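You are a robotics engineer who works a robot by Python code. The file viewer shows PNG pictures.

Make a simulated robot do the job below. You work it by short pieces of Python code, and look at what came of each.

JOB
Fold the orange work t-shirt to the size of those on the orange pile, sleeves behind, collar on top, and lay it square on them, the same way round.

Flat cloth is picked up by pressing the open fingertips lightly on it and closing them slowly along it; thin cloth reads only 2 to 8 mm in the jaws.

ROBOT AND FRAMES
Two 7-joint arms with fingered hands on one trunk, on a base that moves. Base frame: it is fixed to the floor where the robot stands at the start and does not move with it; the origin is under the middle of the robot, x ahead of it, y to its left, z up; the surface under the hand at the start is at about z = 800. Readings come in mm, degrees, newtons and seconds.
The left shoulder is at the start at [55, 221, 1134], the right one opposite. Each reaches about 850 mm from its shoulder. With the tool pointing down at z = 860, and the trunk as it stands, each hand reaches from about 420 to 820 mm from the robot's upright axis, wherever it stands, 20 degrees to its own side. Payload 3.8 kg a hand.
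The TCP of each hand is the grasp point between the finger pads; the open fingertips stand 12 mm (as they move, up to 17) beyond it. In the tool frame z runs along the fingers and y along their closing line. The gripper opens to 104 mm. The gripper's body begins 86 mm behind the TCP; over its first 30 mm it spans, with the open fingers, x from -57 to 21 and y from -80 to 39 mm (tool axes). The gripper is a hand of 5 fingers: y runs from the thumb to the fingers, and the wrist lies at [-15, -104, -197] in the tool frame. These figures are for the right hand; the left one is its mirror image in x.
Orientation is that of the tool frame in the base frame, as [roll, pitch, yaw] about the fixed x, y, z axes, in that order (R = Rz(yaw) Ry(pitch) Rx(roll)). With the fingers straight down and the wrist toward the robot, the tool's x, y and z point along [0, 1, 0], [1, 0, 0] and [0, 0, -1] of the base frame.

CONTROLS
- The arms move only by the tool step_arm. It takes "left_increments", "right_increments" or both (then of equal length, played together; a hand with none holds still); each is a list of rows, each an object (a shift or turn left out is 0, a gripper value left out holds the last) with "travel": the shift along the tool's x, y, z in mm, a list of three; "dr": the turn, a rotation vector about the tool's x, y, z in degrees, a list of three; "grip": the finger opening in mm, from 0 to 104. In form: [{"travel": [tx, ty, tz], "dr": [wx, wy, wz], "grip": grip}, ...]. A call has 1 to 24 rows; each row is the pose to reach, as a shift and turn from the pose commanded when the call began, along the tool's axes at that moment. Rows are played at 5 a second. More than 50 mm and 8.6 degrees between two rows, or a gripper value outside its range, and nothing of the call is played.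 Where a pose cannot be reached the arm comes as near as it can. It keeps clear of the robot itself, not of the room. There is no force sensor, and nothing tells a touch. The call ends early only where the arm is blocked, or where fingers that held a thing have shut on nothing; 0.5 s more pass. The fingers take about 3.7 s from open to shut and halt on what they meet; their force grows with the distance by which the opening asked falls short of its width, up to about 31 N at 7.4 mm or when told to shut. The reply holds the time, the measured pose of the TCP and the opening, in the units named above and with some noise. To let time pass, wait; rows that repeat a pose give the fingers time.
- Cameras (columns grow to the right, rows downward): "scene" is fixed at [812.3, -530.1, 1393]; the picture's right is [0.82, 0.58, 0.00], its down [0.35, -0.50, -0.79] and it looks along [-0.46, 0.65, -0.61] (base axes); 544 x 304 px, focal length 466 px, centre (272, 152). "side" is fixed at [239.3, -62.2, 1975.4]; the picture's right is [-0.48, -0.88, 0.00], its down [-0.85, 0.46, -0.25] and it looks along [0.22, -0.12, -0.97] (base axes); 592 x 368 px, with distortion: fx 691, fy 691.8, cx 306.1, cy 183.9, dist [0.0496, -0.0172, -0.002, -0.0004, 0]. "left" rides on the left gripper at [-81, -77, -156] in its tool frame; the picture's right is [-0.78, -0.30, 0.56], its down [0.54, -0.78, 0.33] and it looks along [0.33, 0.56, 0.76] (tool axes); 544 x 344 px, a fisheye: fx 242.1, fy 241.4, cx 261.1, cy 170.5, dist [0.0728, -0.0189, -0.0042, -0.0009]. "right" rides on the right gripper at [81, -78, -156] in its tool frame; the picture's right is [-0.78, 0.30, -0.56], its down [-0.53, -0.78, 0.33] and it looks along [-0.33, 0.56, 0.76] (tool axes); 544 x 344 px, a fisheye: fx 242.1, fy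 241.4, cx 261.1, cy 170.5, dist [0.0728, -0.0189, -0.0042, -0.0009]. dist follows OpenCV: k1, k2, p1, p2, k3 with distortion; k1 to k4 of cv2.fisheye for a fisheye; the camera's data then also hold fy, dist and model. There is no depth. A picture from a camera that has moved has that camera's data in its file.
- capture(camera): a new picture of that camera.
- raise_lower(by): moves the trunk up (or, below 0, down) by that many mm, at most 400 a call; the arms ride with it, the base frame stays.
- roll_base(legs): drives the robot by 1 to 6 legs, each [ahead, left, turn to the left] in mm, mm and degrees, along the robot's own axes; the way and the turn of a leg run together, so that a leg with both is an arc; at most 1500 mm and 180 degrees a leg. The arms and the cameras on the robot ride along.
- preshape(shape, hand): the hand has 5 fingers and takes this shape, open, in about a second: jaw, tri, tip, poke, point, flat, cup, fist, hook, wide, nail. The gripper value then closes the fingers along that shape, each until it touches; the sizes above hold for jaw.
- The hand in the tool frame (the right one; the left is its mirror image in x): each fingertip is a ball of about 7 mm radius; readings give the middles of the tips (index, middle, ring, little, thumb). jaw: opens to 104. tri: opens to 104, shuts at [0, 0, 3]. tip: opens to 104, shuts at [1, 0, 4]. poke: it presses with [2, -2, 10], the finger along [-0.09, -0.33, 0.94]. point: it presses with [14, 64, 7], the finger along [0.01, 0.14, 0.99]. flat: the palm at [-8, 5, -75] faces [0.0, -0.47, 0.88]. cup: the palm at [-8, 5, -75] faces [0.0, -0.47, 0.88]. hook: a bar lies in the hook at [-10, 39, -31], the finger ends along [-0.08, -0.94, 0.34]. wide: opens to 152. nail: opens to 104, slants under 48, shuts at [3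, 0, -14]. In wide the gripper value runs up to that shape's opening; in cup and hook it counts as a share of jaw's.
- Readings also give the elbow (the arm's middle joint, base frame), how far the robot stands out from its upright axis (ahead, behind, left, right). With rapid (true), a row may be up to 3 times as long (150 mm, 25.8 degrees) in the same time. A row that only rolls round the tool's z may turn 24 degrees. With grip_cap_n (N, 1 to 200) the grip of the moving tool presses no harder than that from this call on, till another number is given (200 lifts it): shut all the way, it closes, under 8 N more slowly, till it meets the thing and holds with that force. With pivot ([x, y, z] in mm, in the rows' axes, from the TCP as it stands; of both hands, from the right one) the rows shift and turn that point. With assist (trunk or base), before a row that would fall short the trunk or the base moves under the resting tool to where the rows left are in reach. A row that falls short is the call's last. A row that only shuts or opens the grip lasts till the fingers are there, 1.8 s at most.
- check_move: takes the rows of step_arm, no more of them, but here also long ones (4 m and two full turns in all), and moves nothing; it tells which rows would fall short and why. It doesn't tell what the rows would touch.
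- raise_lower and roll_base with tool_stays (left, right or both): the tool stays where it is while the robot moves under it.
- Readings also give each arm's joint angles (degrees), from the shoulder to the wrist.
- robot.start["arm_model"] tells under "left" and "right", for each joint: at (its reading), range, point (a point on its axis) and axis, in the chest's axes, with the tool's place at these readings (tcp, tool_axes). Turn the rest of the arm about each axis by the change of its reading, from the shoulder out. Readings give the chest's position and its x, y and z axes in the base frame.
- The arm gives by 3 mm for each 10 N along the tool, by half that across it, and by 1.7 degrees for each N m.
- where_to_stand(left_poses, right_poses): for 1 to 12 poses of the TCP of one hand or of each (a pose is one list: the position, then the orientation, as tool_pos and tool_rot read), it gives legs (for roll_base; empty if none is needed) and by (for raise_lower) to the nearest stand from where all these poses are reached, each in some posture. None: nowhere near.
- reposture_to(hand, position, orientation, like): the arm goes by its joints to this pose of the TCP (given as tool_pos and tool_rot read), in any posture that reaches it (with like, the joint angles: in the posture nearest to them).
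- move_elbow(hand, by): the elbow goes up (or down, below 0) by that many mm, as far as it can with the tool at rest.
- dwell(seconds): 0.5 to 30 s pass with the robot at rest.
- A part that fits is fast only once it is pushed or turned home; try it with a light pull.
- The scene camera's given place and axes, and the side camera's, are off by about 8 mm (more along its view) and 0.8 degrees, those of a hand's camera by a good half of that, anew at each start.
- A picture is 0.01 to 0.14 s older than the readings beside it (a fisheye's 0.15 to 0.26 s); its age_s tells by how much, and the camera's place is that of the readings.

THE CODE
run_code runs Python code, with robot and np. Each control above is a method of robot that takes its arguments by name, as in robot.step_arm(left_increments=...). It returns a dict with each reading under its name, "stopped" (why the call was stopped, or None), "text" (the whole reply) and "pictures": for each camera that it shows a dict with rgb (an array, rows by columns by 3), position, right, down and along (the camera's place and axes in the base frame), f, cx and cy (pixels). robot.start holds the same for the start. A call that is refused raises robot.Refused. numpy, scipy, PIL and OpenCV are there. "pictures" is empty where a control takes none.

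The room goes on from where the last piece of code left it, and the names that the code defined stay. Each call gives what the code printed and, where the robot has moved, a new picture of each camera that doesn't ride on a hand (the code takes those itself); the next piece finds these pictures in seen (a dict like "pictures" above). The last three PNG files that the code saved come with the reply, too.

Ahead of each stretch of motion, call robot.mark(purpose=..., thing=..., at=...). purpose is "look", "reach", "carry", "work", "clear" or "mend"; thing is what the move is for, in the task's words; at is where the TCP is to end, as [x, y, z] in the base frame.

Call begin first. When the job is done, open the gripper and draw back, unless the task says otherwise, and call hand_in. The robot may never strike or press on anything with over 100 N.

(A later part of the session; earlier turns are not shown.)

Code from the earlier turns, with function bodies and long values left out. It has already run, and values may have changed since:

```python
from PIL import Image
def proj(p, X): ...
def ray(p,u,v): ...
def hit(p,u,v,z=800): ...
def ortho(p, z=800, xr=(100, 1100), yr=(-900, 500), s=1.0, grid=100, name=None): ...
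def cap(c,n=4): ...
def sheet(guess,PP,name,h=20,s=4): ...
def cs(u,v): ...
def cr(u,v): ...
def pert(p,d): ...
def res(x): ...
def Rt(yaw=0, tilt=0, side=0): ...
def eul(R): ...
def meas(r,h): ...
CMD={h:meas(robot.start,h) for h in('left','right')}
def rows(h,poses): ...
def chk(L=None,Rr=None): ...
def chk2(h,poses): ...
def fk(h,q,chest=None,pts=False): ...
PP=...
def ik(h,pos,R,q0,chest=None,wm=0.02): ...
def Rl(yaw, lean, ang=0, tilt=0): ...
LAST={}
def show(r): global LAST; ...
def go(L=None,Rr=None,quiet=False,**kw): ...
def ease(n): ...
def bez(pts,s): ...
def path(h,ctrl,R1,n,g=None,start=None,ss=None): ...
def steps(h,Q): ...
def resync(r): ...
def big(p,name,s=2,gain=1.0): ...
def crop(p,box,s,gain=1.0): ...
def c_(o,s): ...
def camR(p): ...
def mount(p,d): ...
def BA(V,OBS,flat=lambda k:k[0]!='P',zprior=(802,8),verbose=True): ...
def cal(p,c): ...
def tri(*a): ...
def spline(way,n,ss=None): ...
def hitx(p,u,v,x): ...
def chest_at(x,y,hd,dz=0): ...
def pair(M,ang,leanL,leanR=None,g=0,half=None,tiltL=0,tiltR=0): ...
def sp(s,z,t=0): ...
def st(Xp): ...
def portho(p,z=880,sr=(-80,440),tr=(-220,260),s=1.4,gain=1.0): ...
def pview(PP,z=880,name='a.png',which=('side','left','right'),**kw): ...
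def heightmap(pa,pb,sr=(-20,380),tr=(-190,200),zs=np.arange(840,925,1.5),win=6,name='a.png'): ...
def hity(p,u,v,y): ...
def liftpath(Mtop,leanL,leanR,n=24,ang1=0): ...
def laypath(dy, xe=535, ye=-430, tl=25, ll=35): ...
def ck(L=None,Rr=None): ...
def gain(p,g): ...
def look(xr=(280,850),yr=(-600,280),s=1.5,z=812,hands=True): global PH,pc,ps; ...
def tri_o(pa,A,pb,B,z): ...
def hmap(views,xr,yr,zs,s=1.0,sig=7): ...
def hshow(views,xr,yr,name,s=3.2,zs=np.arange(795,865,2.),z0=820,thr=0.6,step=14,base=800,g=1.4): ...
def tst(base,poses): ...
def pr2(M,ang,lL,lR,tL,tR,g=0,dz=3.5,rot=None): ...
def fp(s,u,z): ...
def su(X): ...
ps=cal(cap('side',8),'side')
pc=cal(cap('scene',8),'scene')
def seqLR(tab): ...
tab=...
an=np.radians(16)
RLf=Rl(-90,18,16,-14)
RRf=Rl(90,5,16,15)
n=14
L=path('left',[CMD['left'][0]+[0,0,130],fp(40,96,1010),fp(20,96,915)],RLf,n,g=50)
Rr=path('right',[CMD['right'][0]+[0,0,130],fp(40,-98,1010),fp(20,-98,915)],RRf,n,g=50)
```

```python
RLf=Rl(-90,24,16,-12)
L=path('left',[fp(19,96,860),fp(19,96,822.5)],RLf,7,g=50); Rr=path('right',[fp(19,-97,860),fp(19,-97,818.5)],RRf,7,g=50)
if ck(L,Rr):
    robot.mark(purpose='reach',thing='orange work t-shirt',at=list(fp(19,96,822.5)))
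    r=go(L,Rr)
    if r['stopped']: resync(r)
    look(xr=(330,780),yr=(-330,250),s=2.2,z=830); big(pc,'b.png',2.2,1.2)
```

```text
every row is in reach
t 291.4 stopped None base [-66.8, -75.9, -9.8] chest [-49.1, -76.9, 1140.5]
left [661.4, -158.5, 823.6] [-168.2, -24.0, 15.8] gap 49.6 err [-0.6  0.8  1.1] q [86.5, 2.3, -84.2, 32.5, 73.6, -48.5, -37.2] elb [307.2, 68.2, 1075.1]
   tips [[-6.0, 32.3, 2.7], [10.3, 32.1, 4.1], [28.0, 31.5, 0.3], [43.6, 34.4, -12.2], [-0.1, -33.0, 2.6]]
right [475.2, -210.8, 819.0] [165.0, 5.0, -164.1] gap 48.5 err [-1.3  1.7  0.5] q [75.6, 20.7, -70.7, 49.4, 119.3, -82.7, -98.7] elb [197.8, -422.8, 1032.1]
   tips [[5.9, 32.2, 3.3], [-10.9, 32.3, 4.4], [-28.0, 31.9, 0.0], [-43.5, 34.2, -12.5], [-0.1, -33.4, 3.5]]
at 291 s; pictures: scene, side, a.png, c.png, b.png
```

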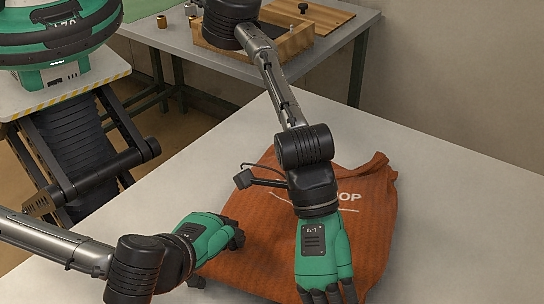

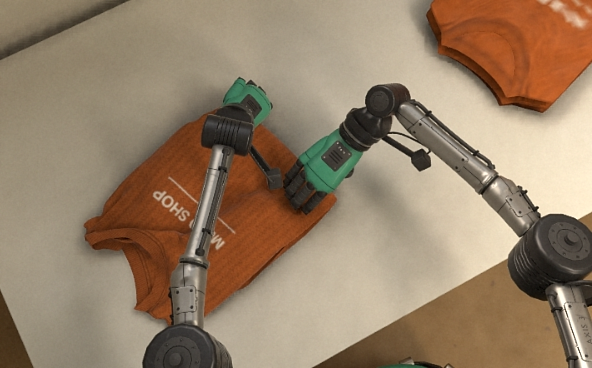

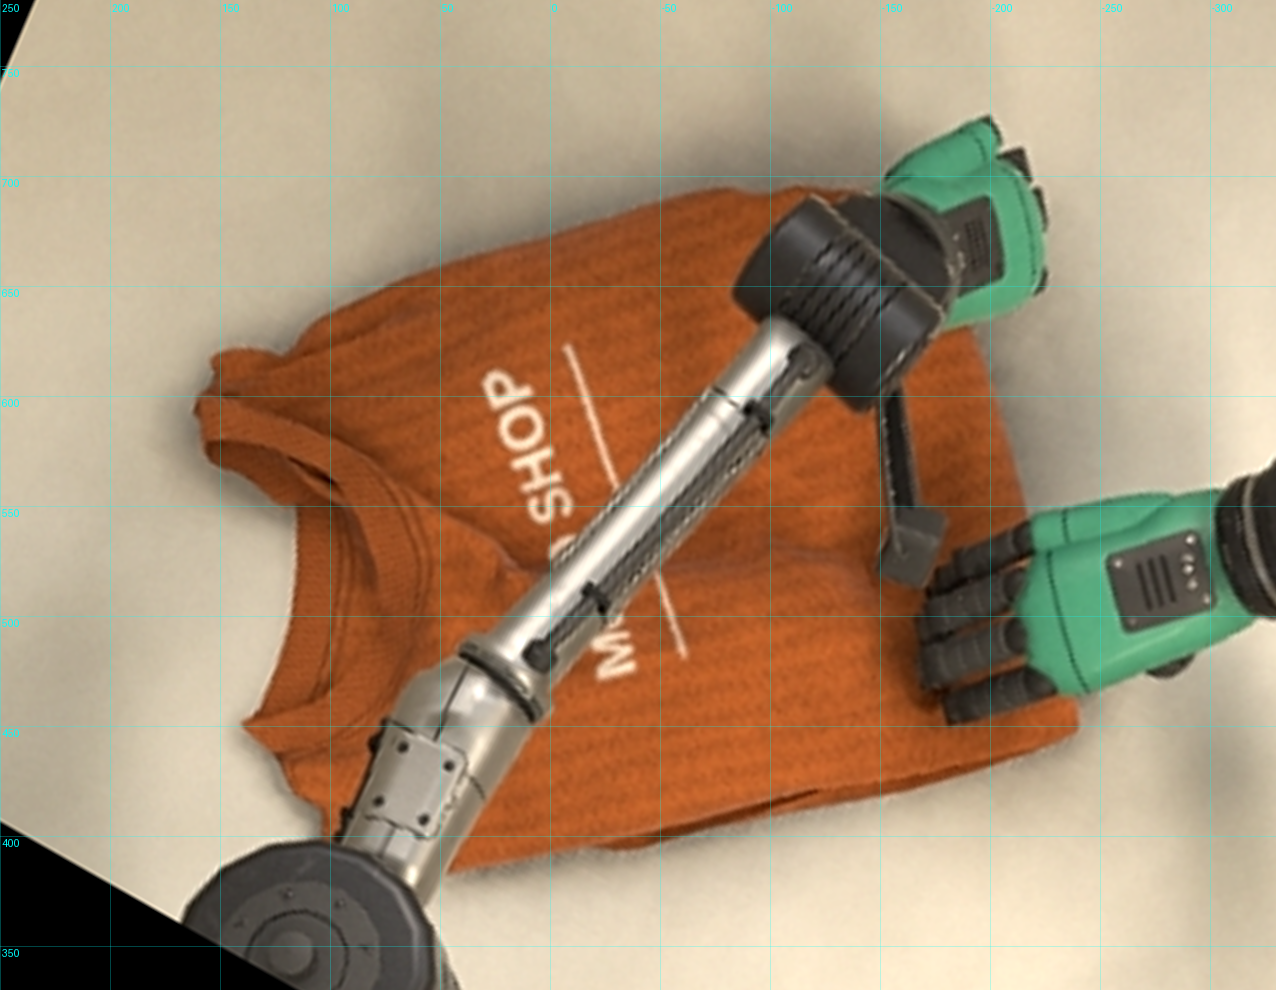

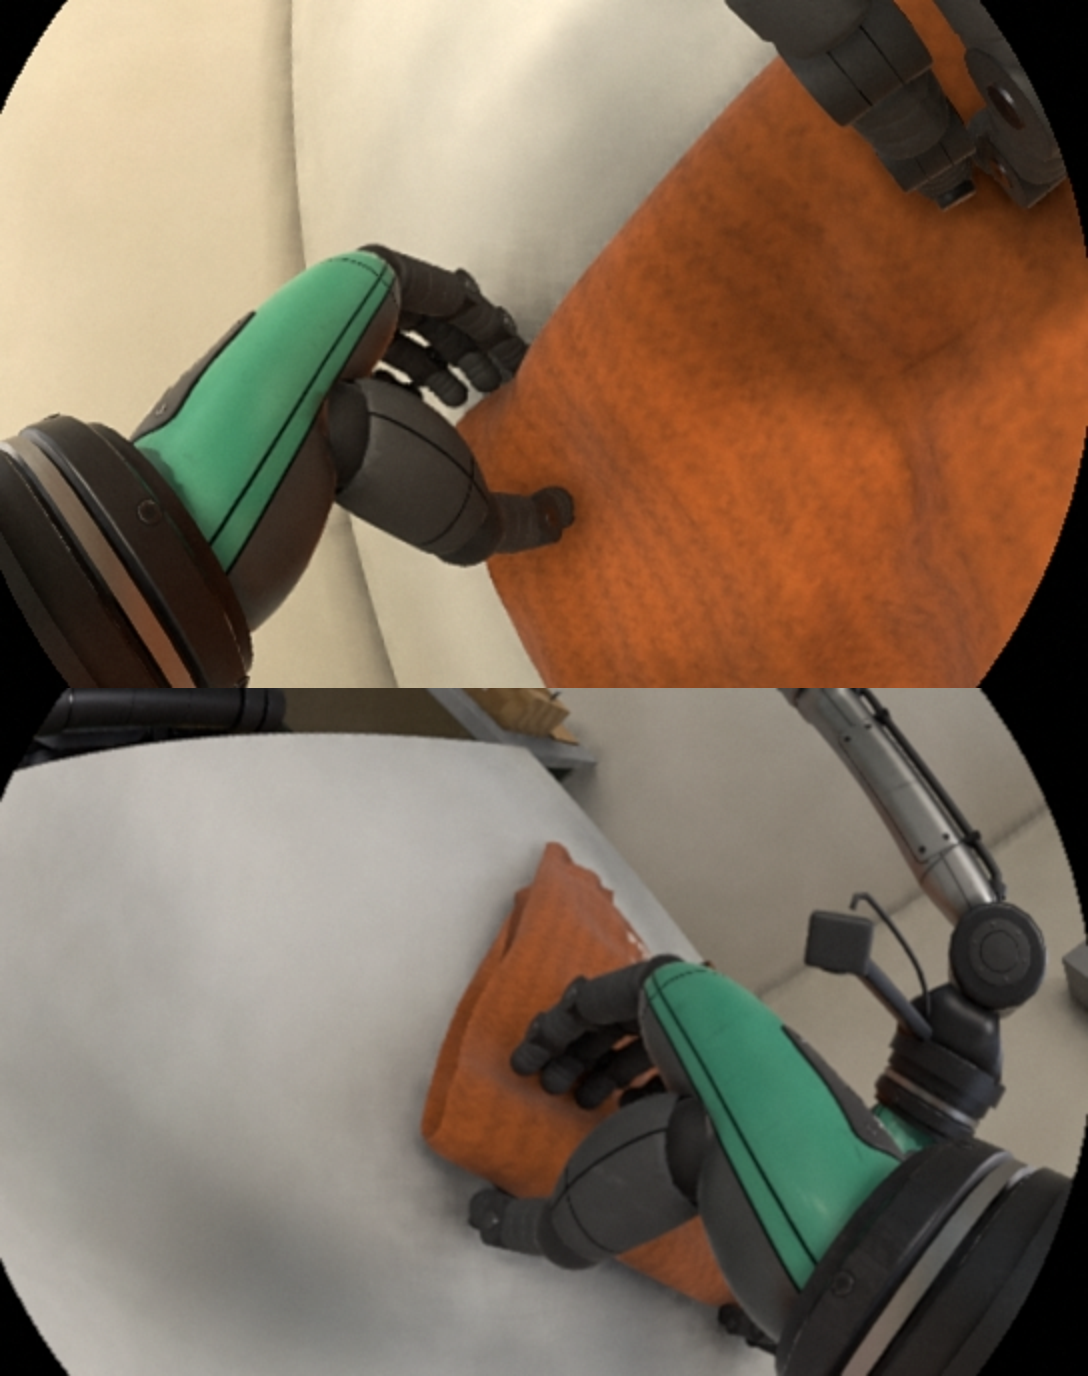

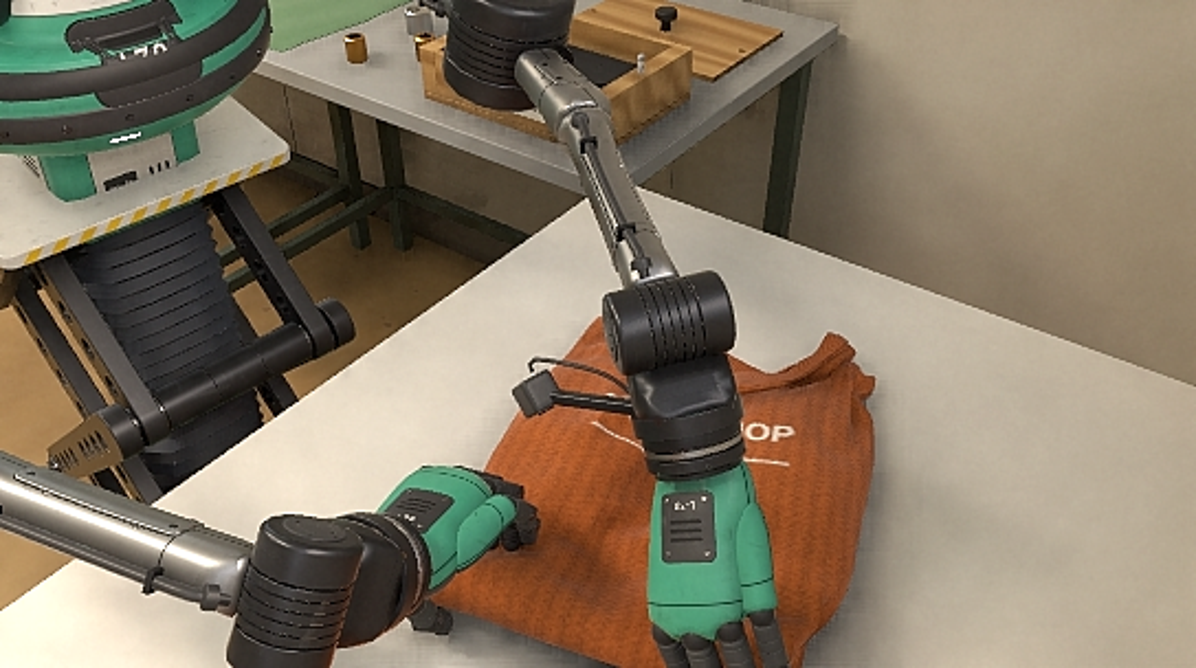

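```python
robot.mark(purpose='carry',thing='orange work t-shirt',at=[650,-190,893])
tabs=[(21,821.5,817.3,40),(23,820.5,816,30),(25,819.5,814.8,20),(27,818.7,813.8,11),(28,818.2,813.2,4),(28,818.2,813.2,0),(28,818.2,813.2,0)]
L=[(fp(s,96,zl),RLf,g) for s,zl,zr,g in tabs]; Rr=[(fp(s,-97,zr),RRf,g) for s,zl,zr,g in tabs]
r=go(L,Rr)
HALF=97.0
a,c=pr2((556,-215,893),18,24,6,-8,10,dz=4)
L=path('left',[fp(24,96,860),a[0]],a[1],7,g=0); Rr=path('right',[fp(24,-97,856),c[0]],c[1],7,g=0)
if ck(L,Rr):
    r=go(L,Rr)
    if r['stopped']: resync(r)
    look(xr=(330,780),yr=(-330,250),s=2.2,z=830); big(pc,'b.png',2.2,1.2)
```

```text
t 294.1 stopped None base [-66.8, -76.0, -9.8] chest [-50.2, -76.8, 1140.2]
left [659.0, -149.5, 820.6] [-168.1, -24.1, 15.8] gap 7.8 err [-0.6  1.1  2.4] q [87.4, 5.4, -88.5, 36.9, 76.2, -47.3, -34.9] elb [311.1, 83.0, 1077.1]
   tips [[-3.8, 13.4, 4.0], [11.1, 12.4, 3.6], [28.0, 8.4, 1.5], [42.4, 8.5, -12.2], [1.0, -4.8, -0.3]]
right [472.7, -200.9, 817.2] [164.8, 5.3, -163.9] gap 0.0 err [-1.3  2.9  4. ] q [75.0, 20.4, -70.6, 50.6, 118.9, -81.6, -98.1] elb [197.9, -421.1, 1027.9]
   tips [[5.7, 3.9, 4.2], [-6.8, 4.8, 4.1], [-27.5, 2.7, 0.9], [-43.2, 0.2, -13.3], [0.7, -14.7, 2.7]]
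every row is in reach
t 296.2 stopped None base [-66.8, -75.9, -9.8] chest [-49.0, -77.0, 1140.1]
left [647.9, -183.8, 893.5] [-172.0, -24.2, 18.1] gap 1.9 err [-0.4  1.2  0.5] q [93.0, 7.4, -86.3, 46.2, 73.7, -52.1, -26.1] elb [317.1, 93.0, 1106.1]
   tips [[-5.7, 11.6, 5.0], [11.2, 11.2, 5.1], [27.8, 3.8, 1.5], [42.7, 6.2, -11.7], [-0.8, -6.6, 1.9]]
right [462.6, -243.0, 890.1] [170.0, 5.8, -162.0] gap 0.0 err [-1.1  2.   1.1] q [81.5, 29.8, -70.9, 63.4, 118.7, -85.4, -90.7] elb [184.9, -465.0, 1064.0]
   tips [[6.2, 3.5, 3.6], [-6.2, 3.9, 4.1], [-26.4, 0.5, 0.9], [-43.2, 0.2, -13.3], [0.7, -14.7, 2.7]]
at 301 s; pictures: scene, side, a.png, c.png, b.png
```

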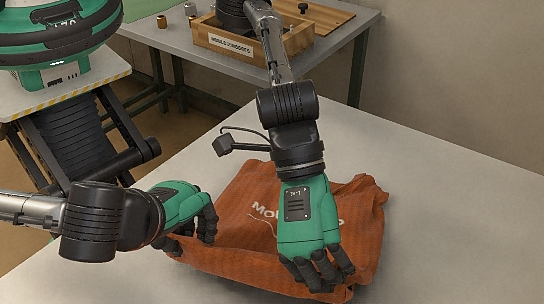

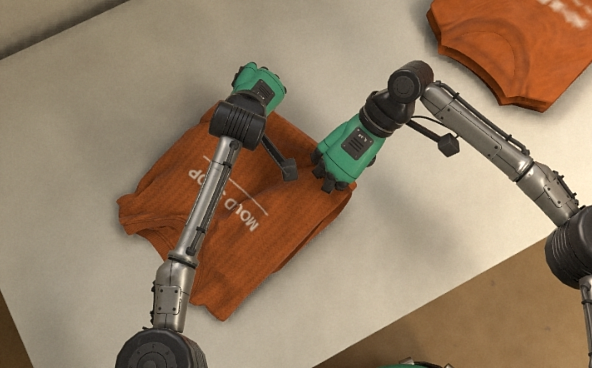

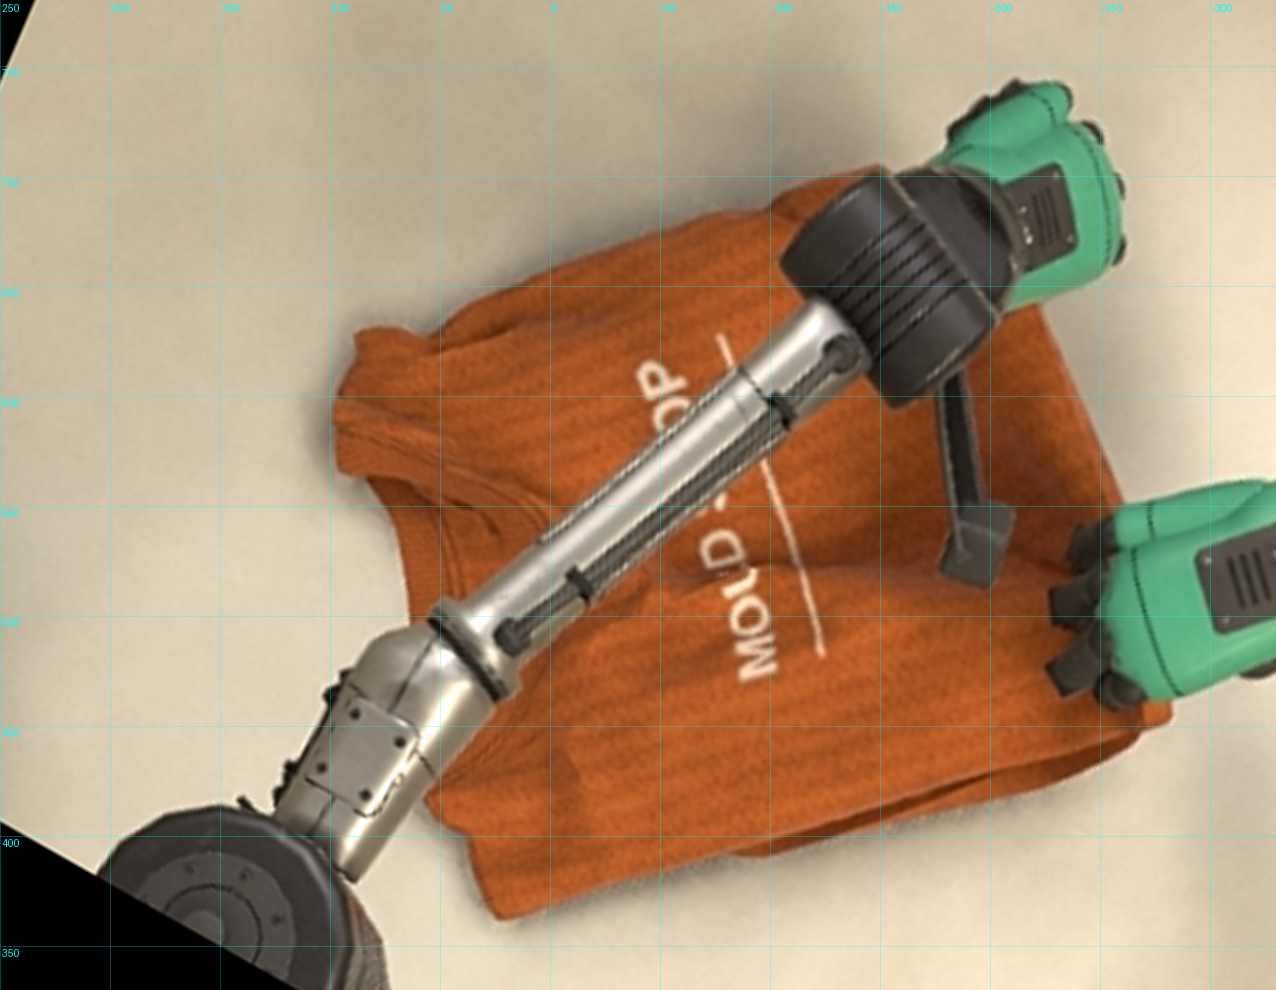

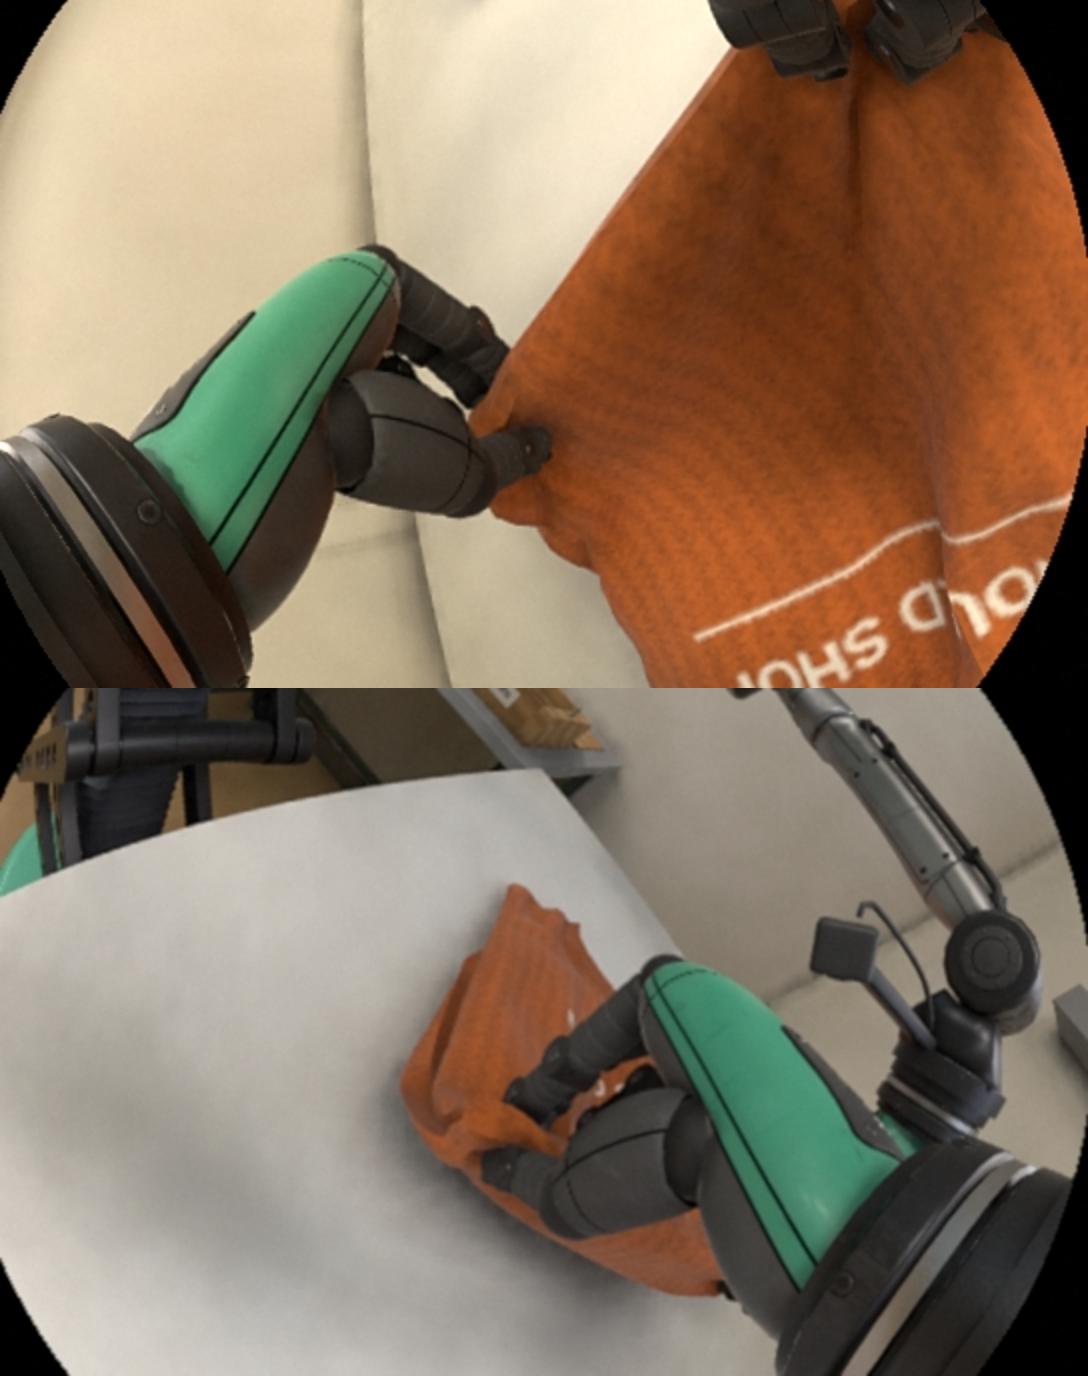

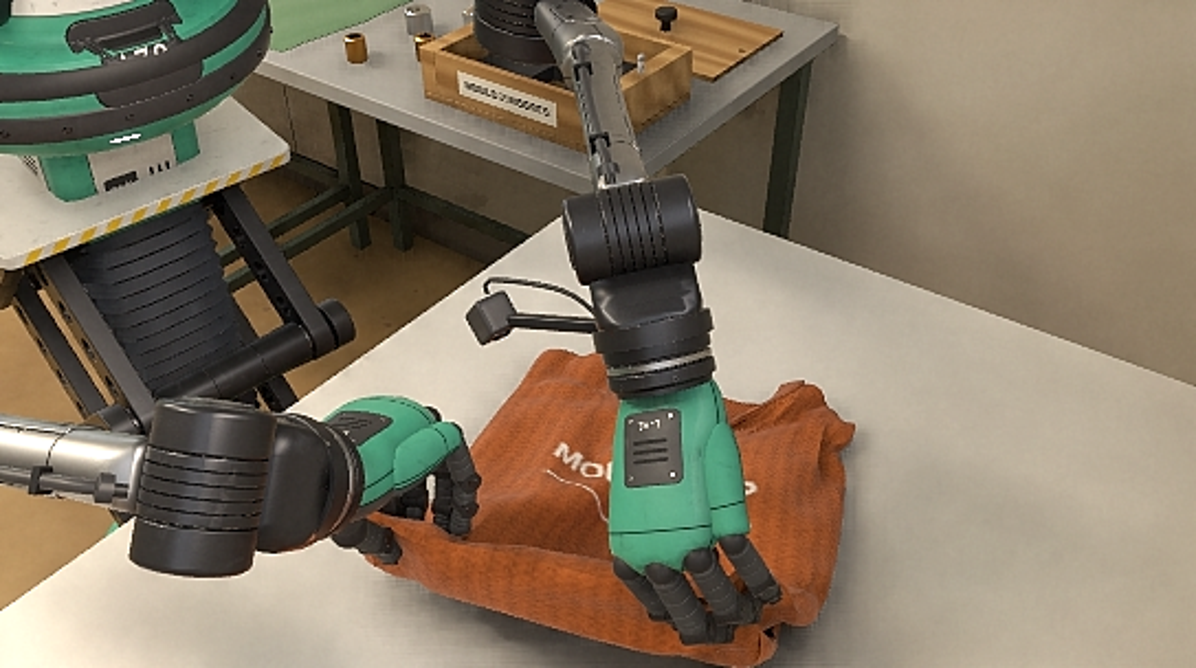

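```python
def leg(dx,dy):
    h=np.radians(LAST['robot x, y, heading'][2]); return [float(dx*np.cos(h)+dy*np.sin(h)),float(-dx*np.sin(h)+dy*np.cos(h)),0]
def Mnow(): return (CMD['left'][0]+CMD['right'][0])/2
d=sp(430,0,2)-Mnow(); print(d,leg(d[0],d[1]))
robot.mark(purpose='carry',thing='orange work t-shirt',at=list(sp(430,893,99)))
r=robot.roll_base(legs=[leg(d[0],d[1])]); resync(r); show(r); print(st(Mnow()))
look(xr=(300,780),yr=(-700,-50),s=2.0,z=830)
```

```text
[ -46.39605989 -275.30029958 -891.        ] [1.1396822421155477, -279.18013977662895, 0]
t 303.1 stopped None base [-112.6, -347.0, -9.7] chest [-95.9, -349.5, 1140.3]
left [600.9, -457.6, 893.5] [-172.1, -24.1, 18.1] gap 1.9 err [0. 0. 0.] q [93.0, 7.4, -86.3, 46.3, 73.7, -52.1, -26.0] elb [269.9, -182.2, 1106.0]
   tips [[-5.7, 11.6, 5.0], [10.9, 10.5, 5.1], [27.8, 3.8, 1.5], [43.0, 5.3, -11.9], [-0.1, -6.5, 1.3]]
right [416.0, -516.2, 889.7] [170.1, 5.7, -162.0] gap 0.0 err [0. 0. 0.] q [81.5, 29.6, -70.9, 63.2, 118.7, -85.5, -90.8] elb [137.8, -739.0, 1064.1]
   tips [[6.2, 3.5, 3.6], [-6.2, 3.9, 4.1], [-26.4, 0.5, 0.9], [-43.2, 0.2, -13.3], [0.7, -14.7, 2.7]]
[434.   2. 892.]
at 304 s; pictures: scene, side, a.png, c.png
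```

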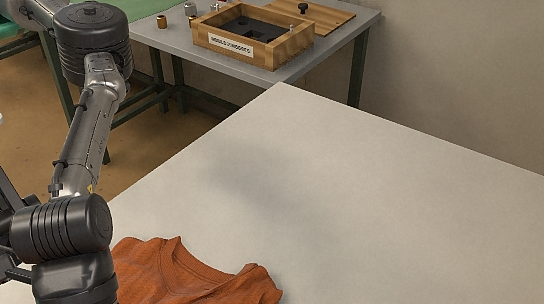

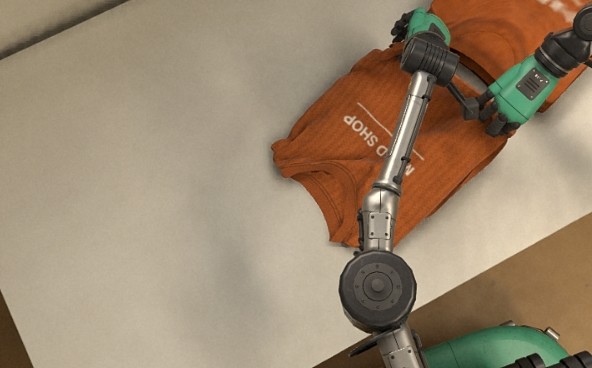

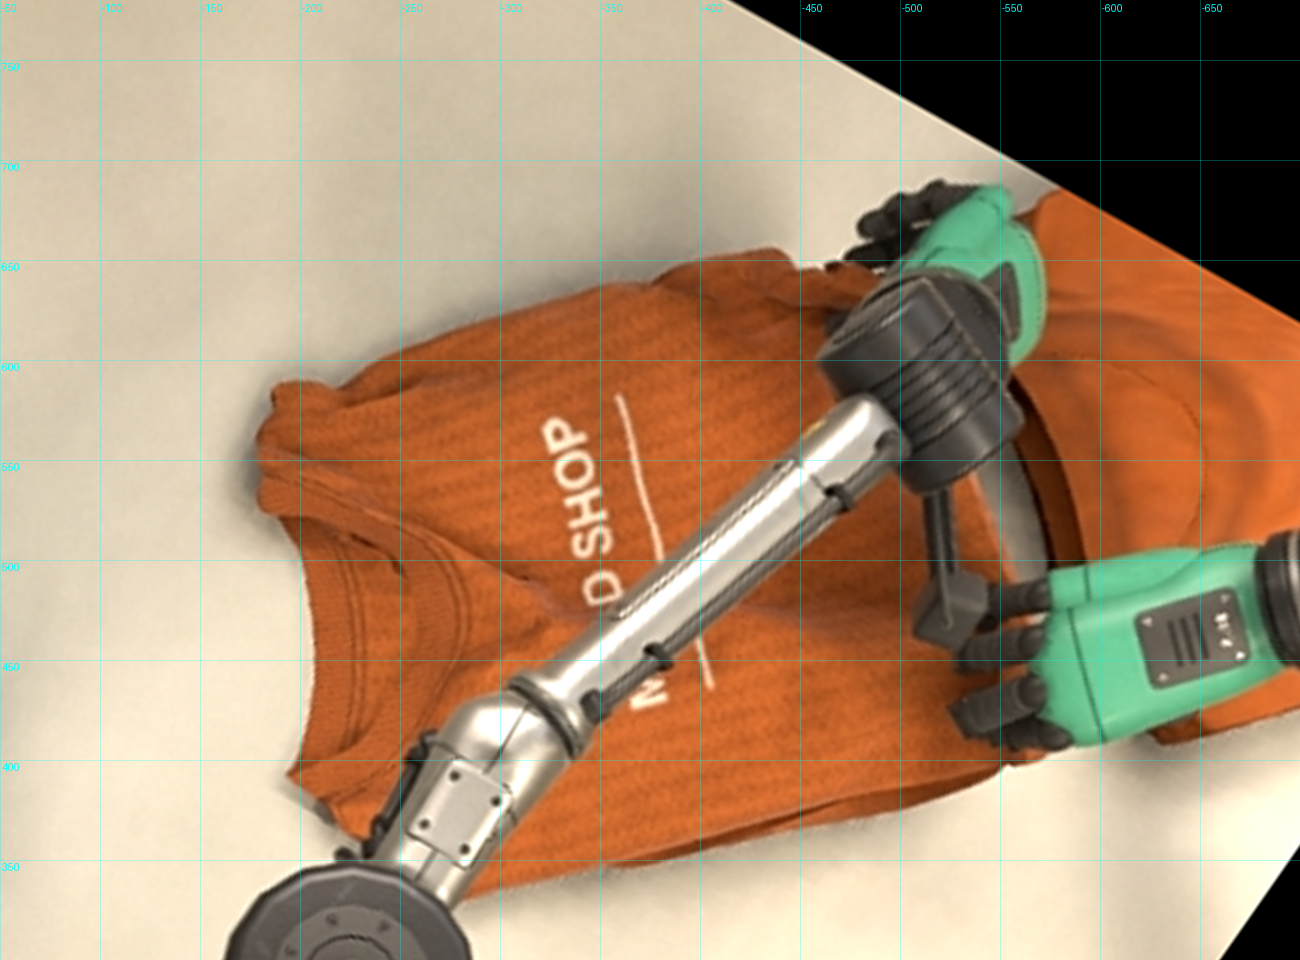

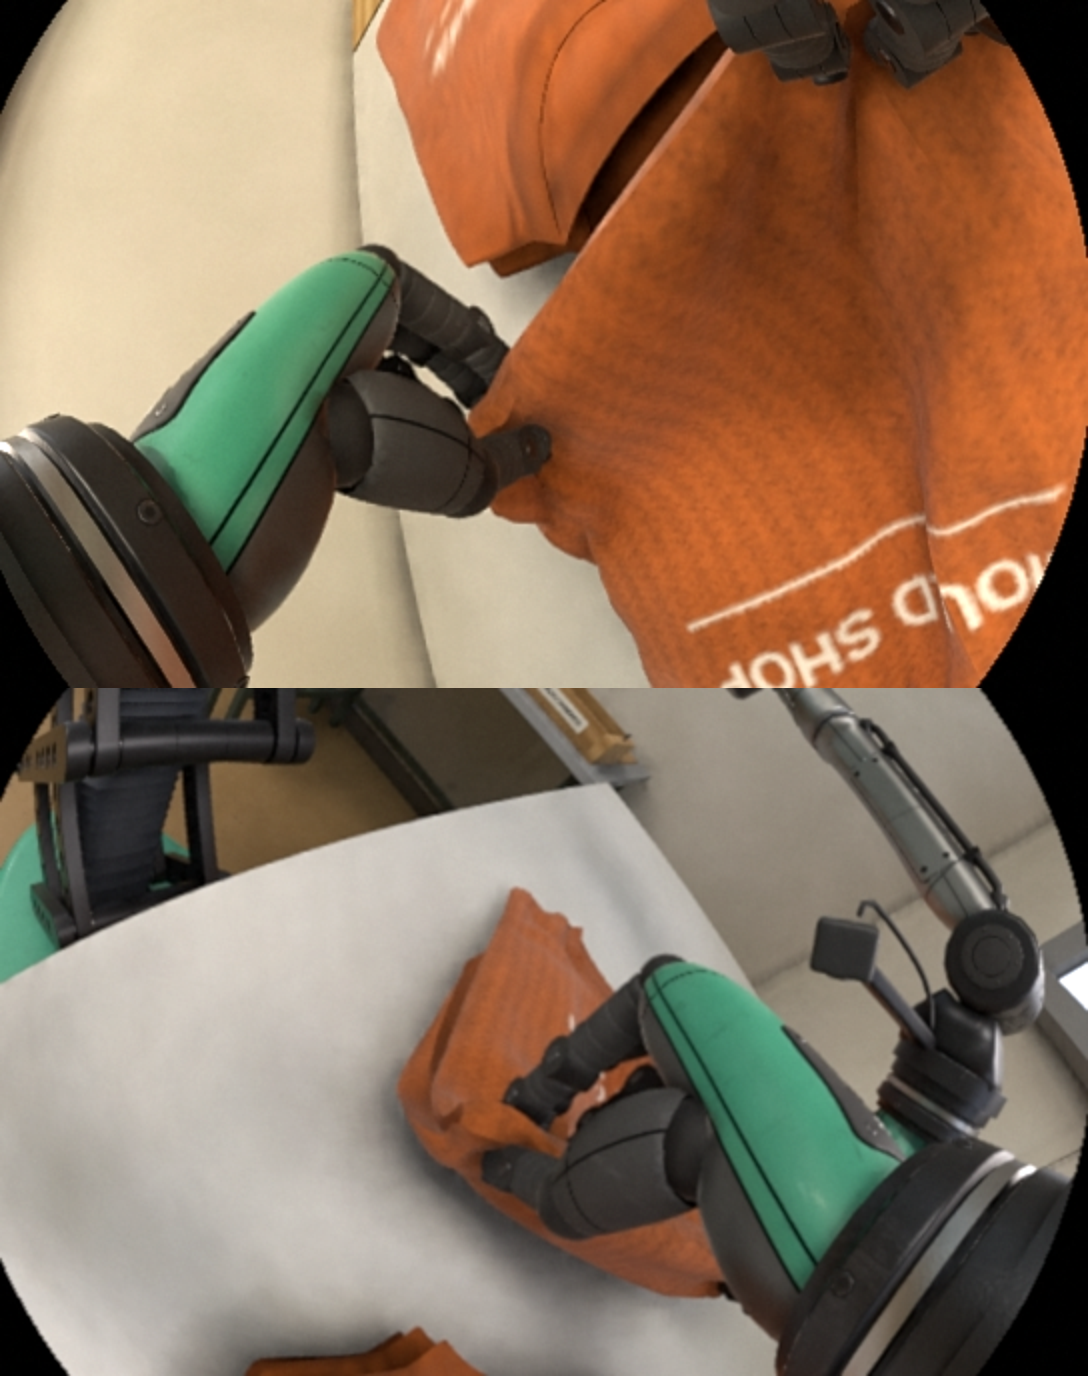

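```python
d=sp(128,0,-2)-Mnow(); print(d,leg(d[0],d[1]))
robot.mark(purpose='carry',thing='orange work t-shirt',at=list(sp(128,893,95)))
r=robot.roll_base(legs=[leg(d[0],d[1])]); resync(r); show(r); print(st(Mnow()))
def plook(z=880,sr=(-80,520)):
    global PP
    PP={c:cap(c,4) for c in('side','left','right')}
    pview(PP,z,'a.png',sr=sr,tr=(-220,220),s=1.2)
    W=Image.new('RGB',(1088,1376))
    for i,c in enumerate(('left','right')): W.paste(crop(PP[c],(0,0,544,344),2,1.2),(0,688*i))
    W.save('c.png')
plook()
```

```text
[  88.15222376 -292.6256419  -891.6       ] [136.19626561914424, -273.58939687944445, 0]
t 306.5 stopped None base [-25.5, -641.6, -10.1] chest [-8.8, -644.8, 1140.5]
left [687.7, -753.3, 893.8] [-172.1, -24.2, 18.1] gap 1.5 err [0. 0. 0.] q [93.0, 7.4, -86.3, 46.3, 73.7, -52.1, -26.0] elb [357.1, -477.1, 1105.9]
   tips [[-5.7, 11.6, 5.0], [10.9, 10.5, 5.1], [27.8, 3.8, 1.5], [43.0, 5.3, -11.9], [-0.1, -6.5, 1.3]]
right [502.9, -812.0, 889.9] [170.1, 5.8, -162.1] gap 0.0 err [0. 0. 0.] q [81.5, 29.7, -70.9, 63.2, 118.7, -85.5, -90.8] elb [224.7, -1032.8, 1063.9]
   tips [[6.2, 3.5, 3.6], [-6.2, 3.9, 4.1], [-26.4, 0.5, 0.9], [-43.2, 0.2, -13.3], [0.7, -14.7, 2.7]]
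[125.  -4. 892.]
at 310 s; pictures: scene, side, a.png, c.png
```

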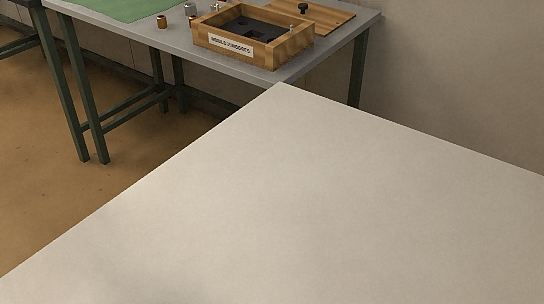

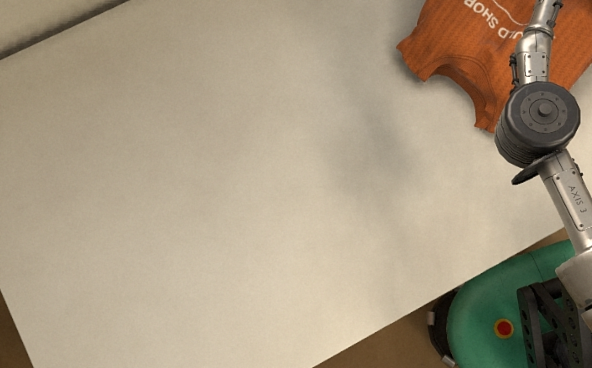

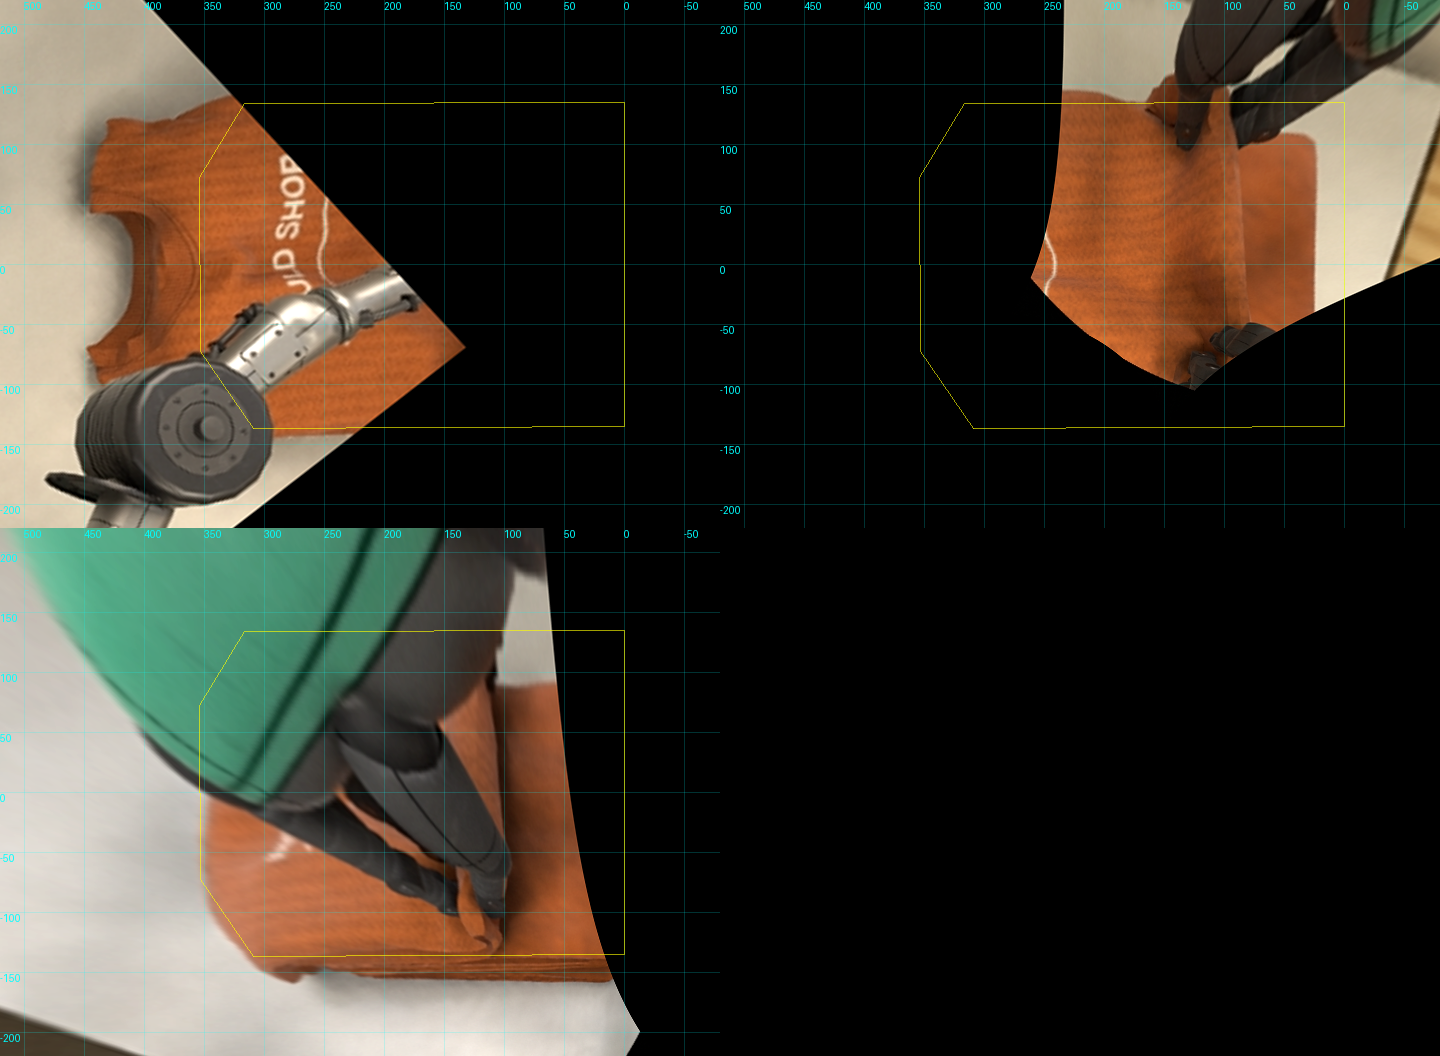

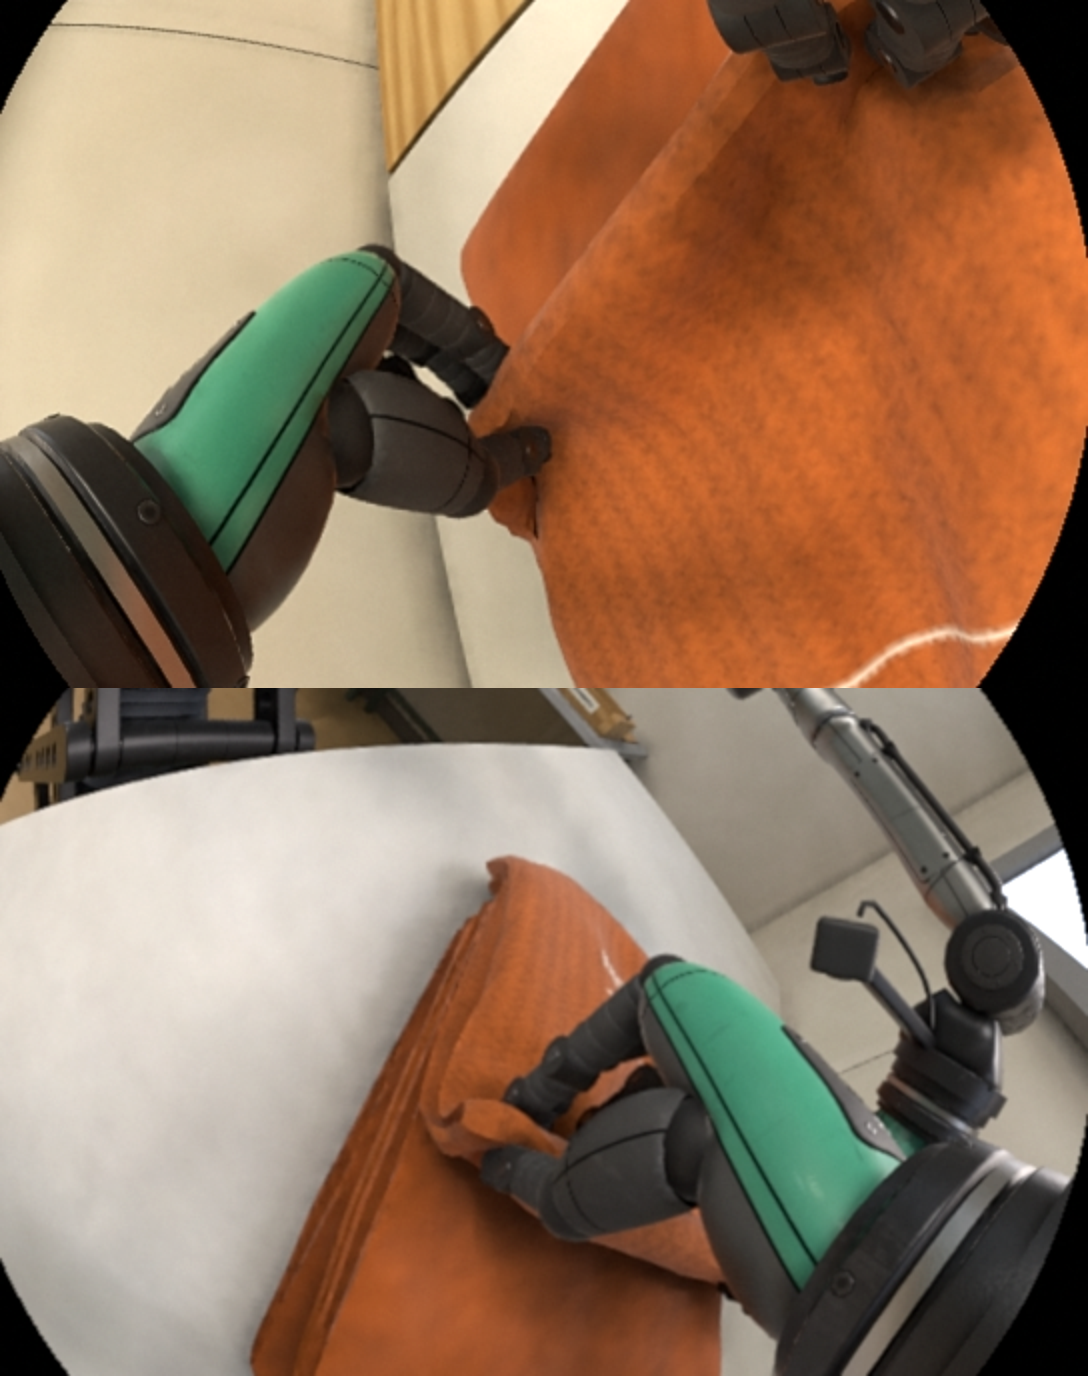

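```python
pl=cal(PP['left'],'left'); pr=cal(PP['right'],'right')
print('pile bottom edge',[st(hit(pl,*uv,z=853)) for uv in [(235,120),(262,78),(300,20)]])
print('pile near bottom corner',st(hit(pr,126,334,z=806)))
d=sp(64,0,-1)-Mnow(); print(d,leg(d[0],d[1]))
robot.mark(purpose='carry',thing='orange work t-shirt',at=list(sp(44,876,97)))
r=robot.roll_base(legs=[leg(d[0],d[1])]); resync(r); print(r['robot x, y, heading'],st(Mnow()))
a,c=pr2(sp(44,878,0),18,26,6,-10,12,dz=5)
L=path('left',[a[0]],a[1],5,g=0); Rr=path('right',[c[0]],c[1],5,g=0)
if ck(L,Rr):
    r=go(L,Rr)
    if r['stopped']: resync(r)
plook(z=875,sr=(-80,450))
```

```text
pile bottom edge [array([ -6., 121., 853.]), array([ -6.,  57., 853.]), array([ -8., -15., 853.])]
pile near bottom corner [  11. -137.  806.]
[  21.50111188  -57.61282095 -891.85      ] [31.271284811018354, -52.94942583626085, 0]
[-2.2, -702.5, -10.0] [ 64.  -1. 892.]
every row is in reach
t 313.9 stopped None base [-2.3, -702.3, -9.9] chest [11.0, -702.0, 1140.7]
left [715.1, -827.6, 881.2] [-170.0, -26.5, 17.9] gap 1.1 err [-0.9  1.5  3.2] q [92.2, -0.4, -87.1, 35.6, 72.1, -50.8, -28.0] elb [370.2, -574.1, 1102.1]
   tips [[-11.8, 10.5, 5.7], [10.0, 11.1, 4.5], [27.8, 3.8, 1.5], [43.0, 5.3, -11.9], [-0.8, -5.6, 1.9]]
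right [530.5, -887.1, 876.6] [167.8, 6.2, -161.9] gap 0.0 err [-1.   1.9  3.6] q [80.3, 28.2, -69.7, 56.1, 119.8, -88.3, -96.7] elb [249.1, -1083.9, 1057.8]
   tips [[6.2, 3.5, 3.6], [-6.2, 3.9, 4.1], [-27.3, 2.0, 1.2], [-43.2, 0.2, -13.3], [2.0, -15.8, 2.9]]
at 315 s; pictures: scene, side, a.png, c.png
```

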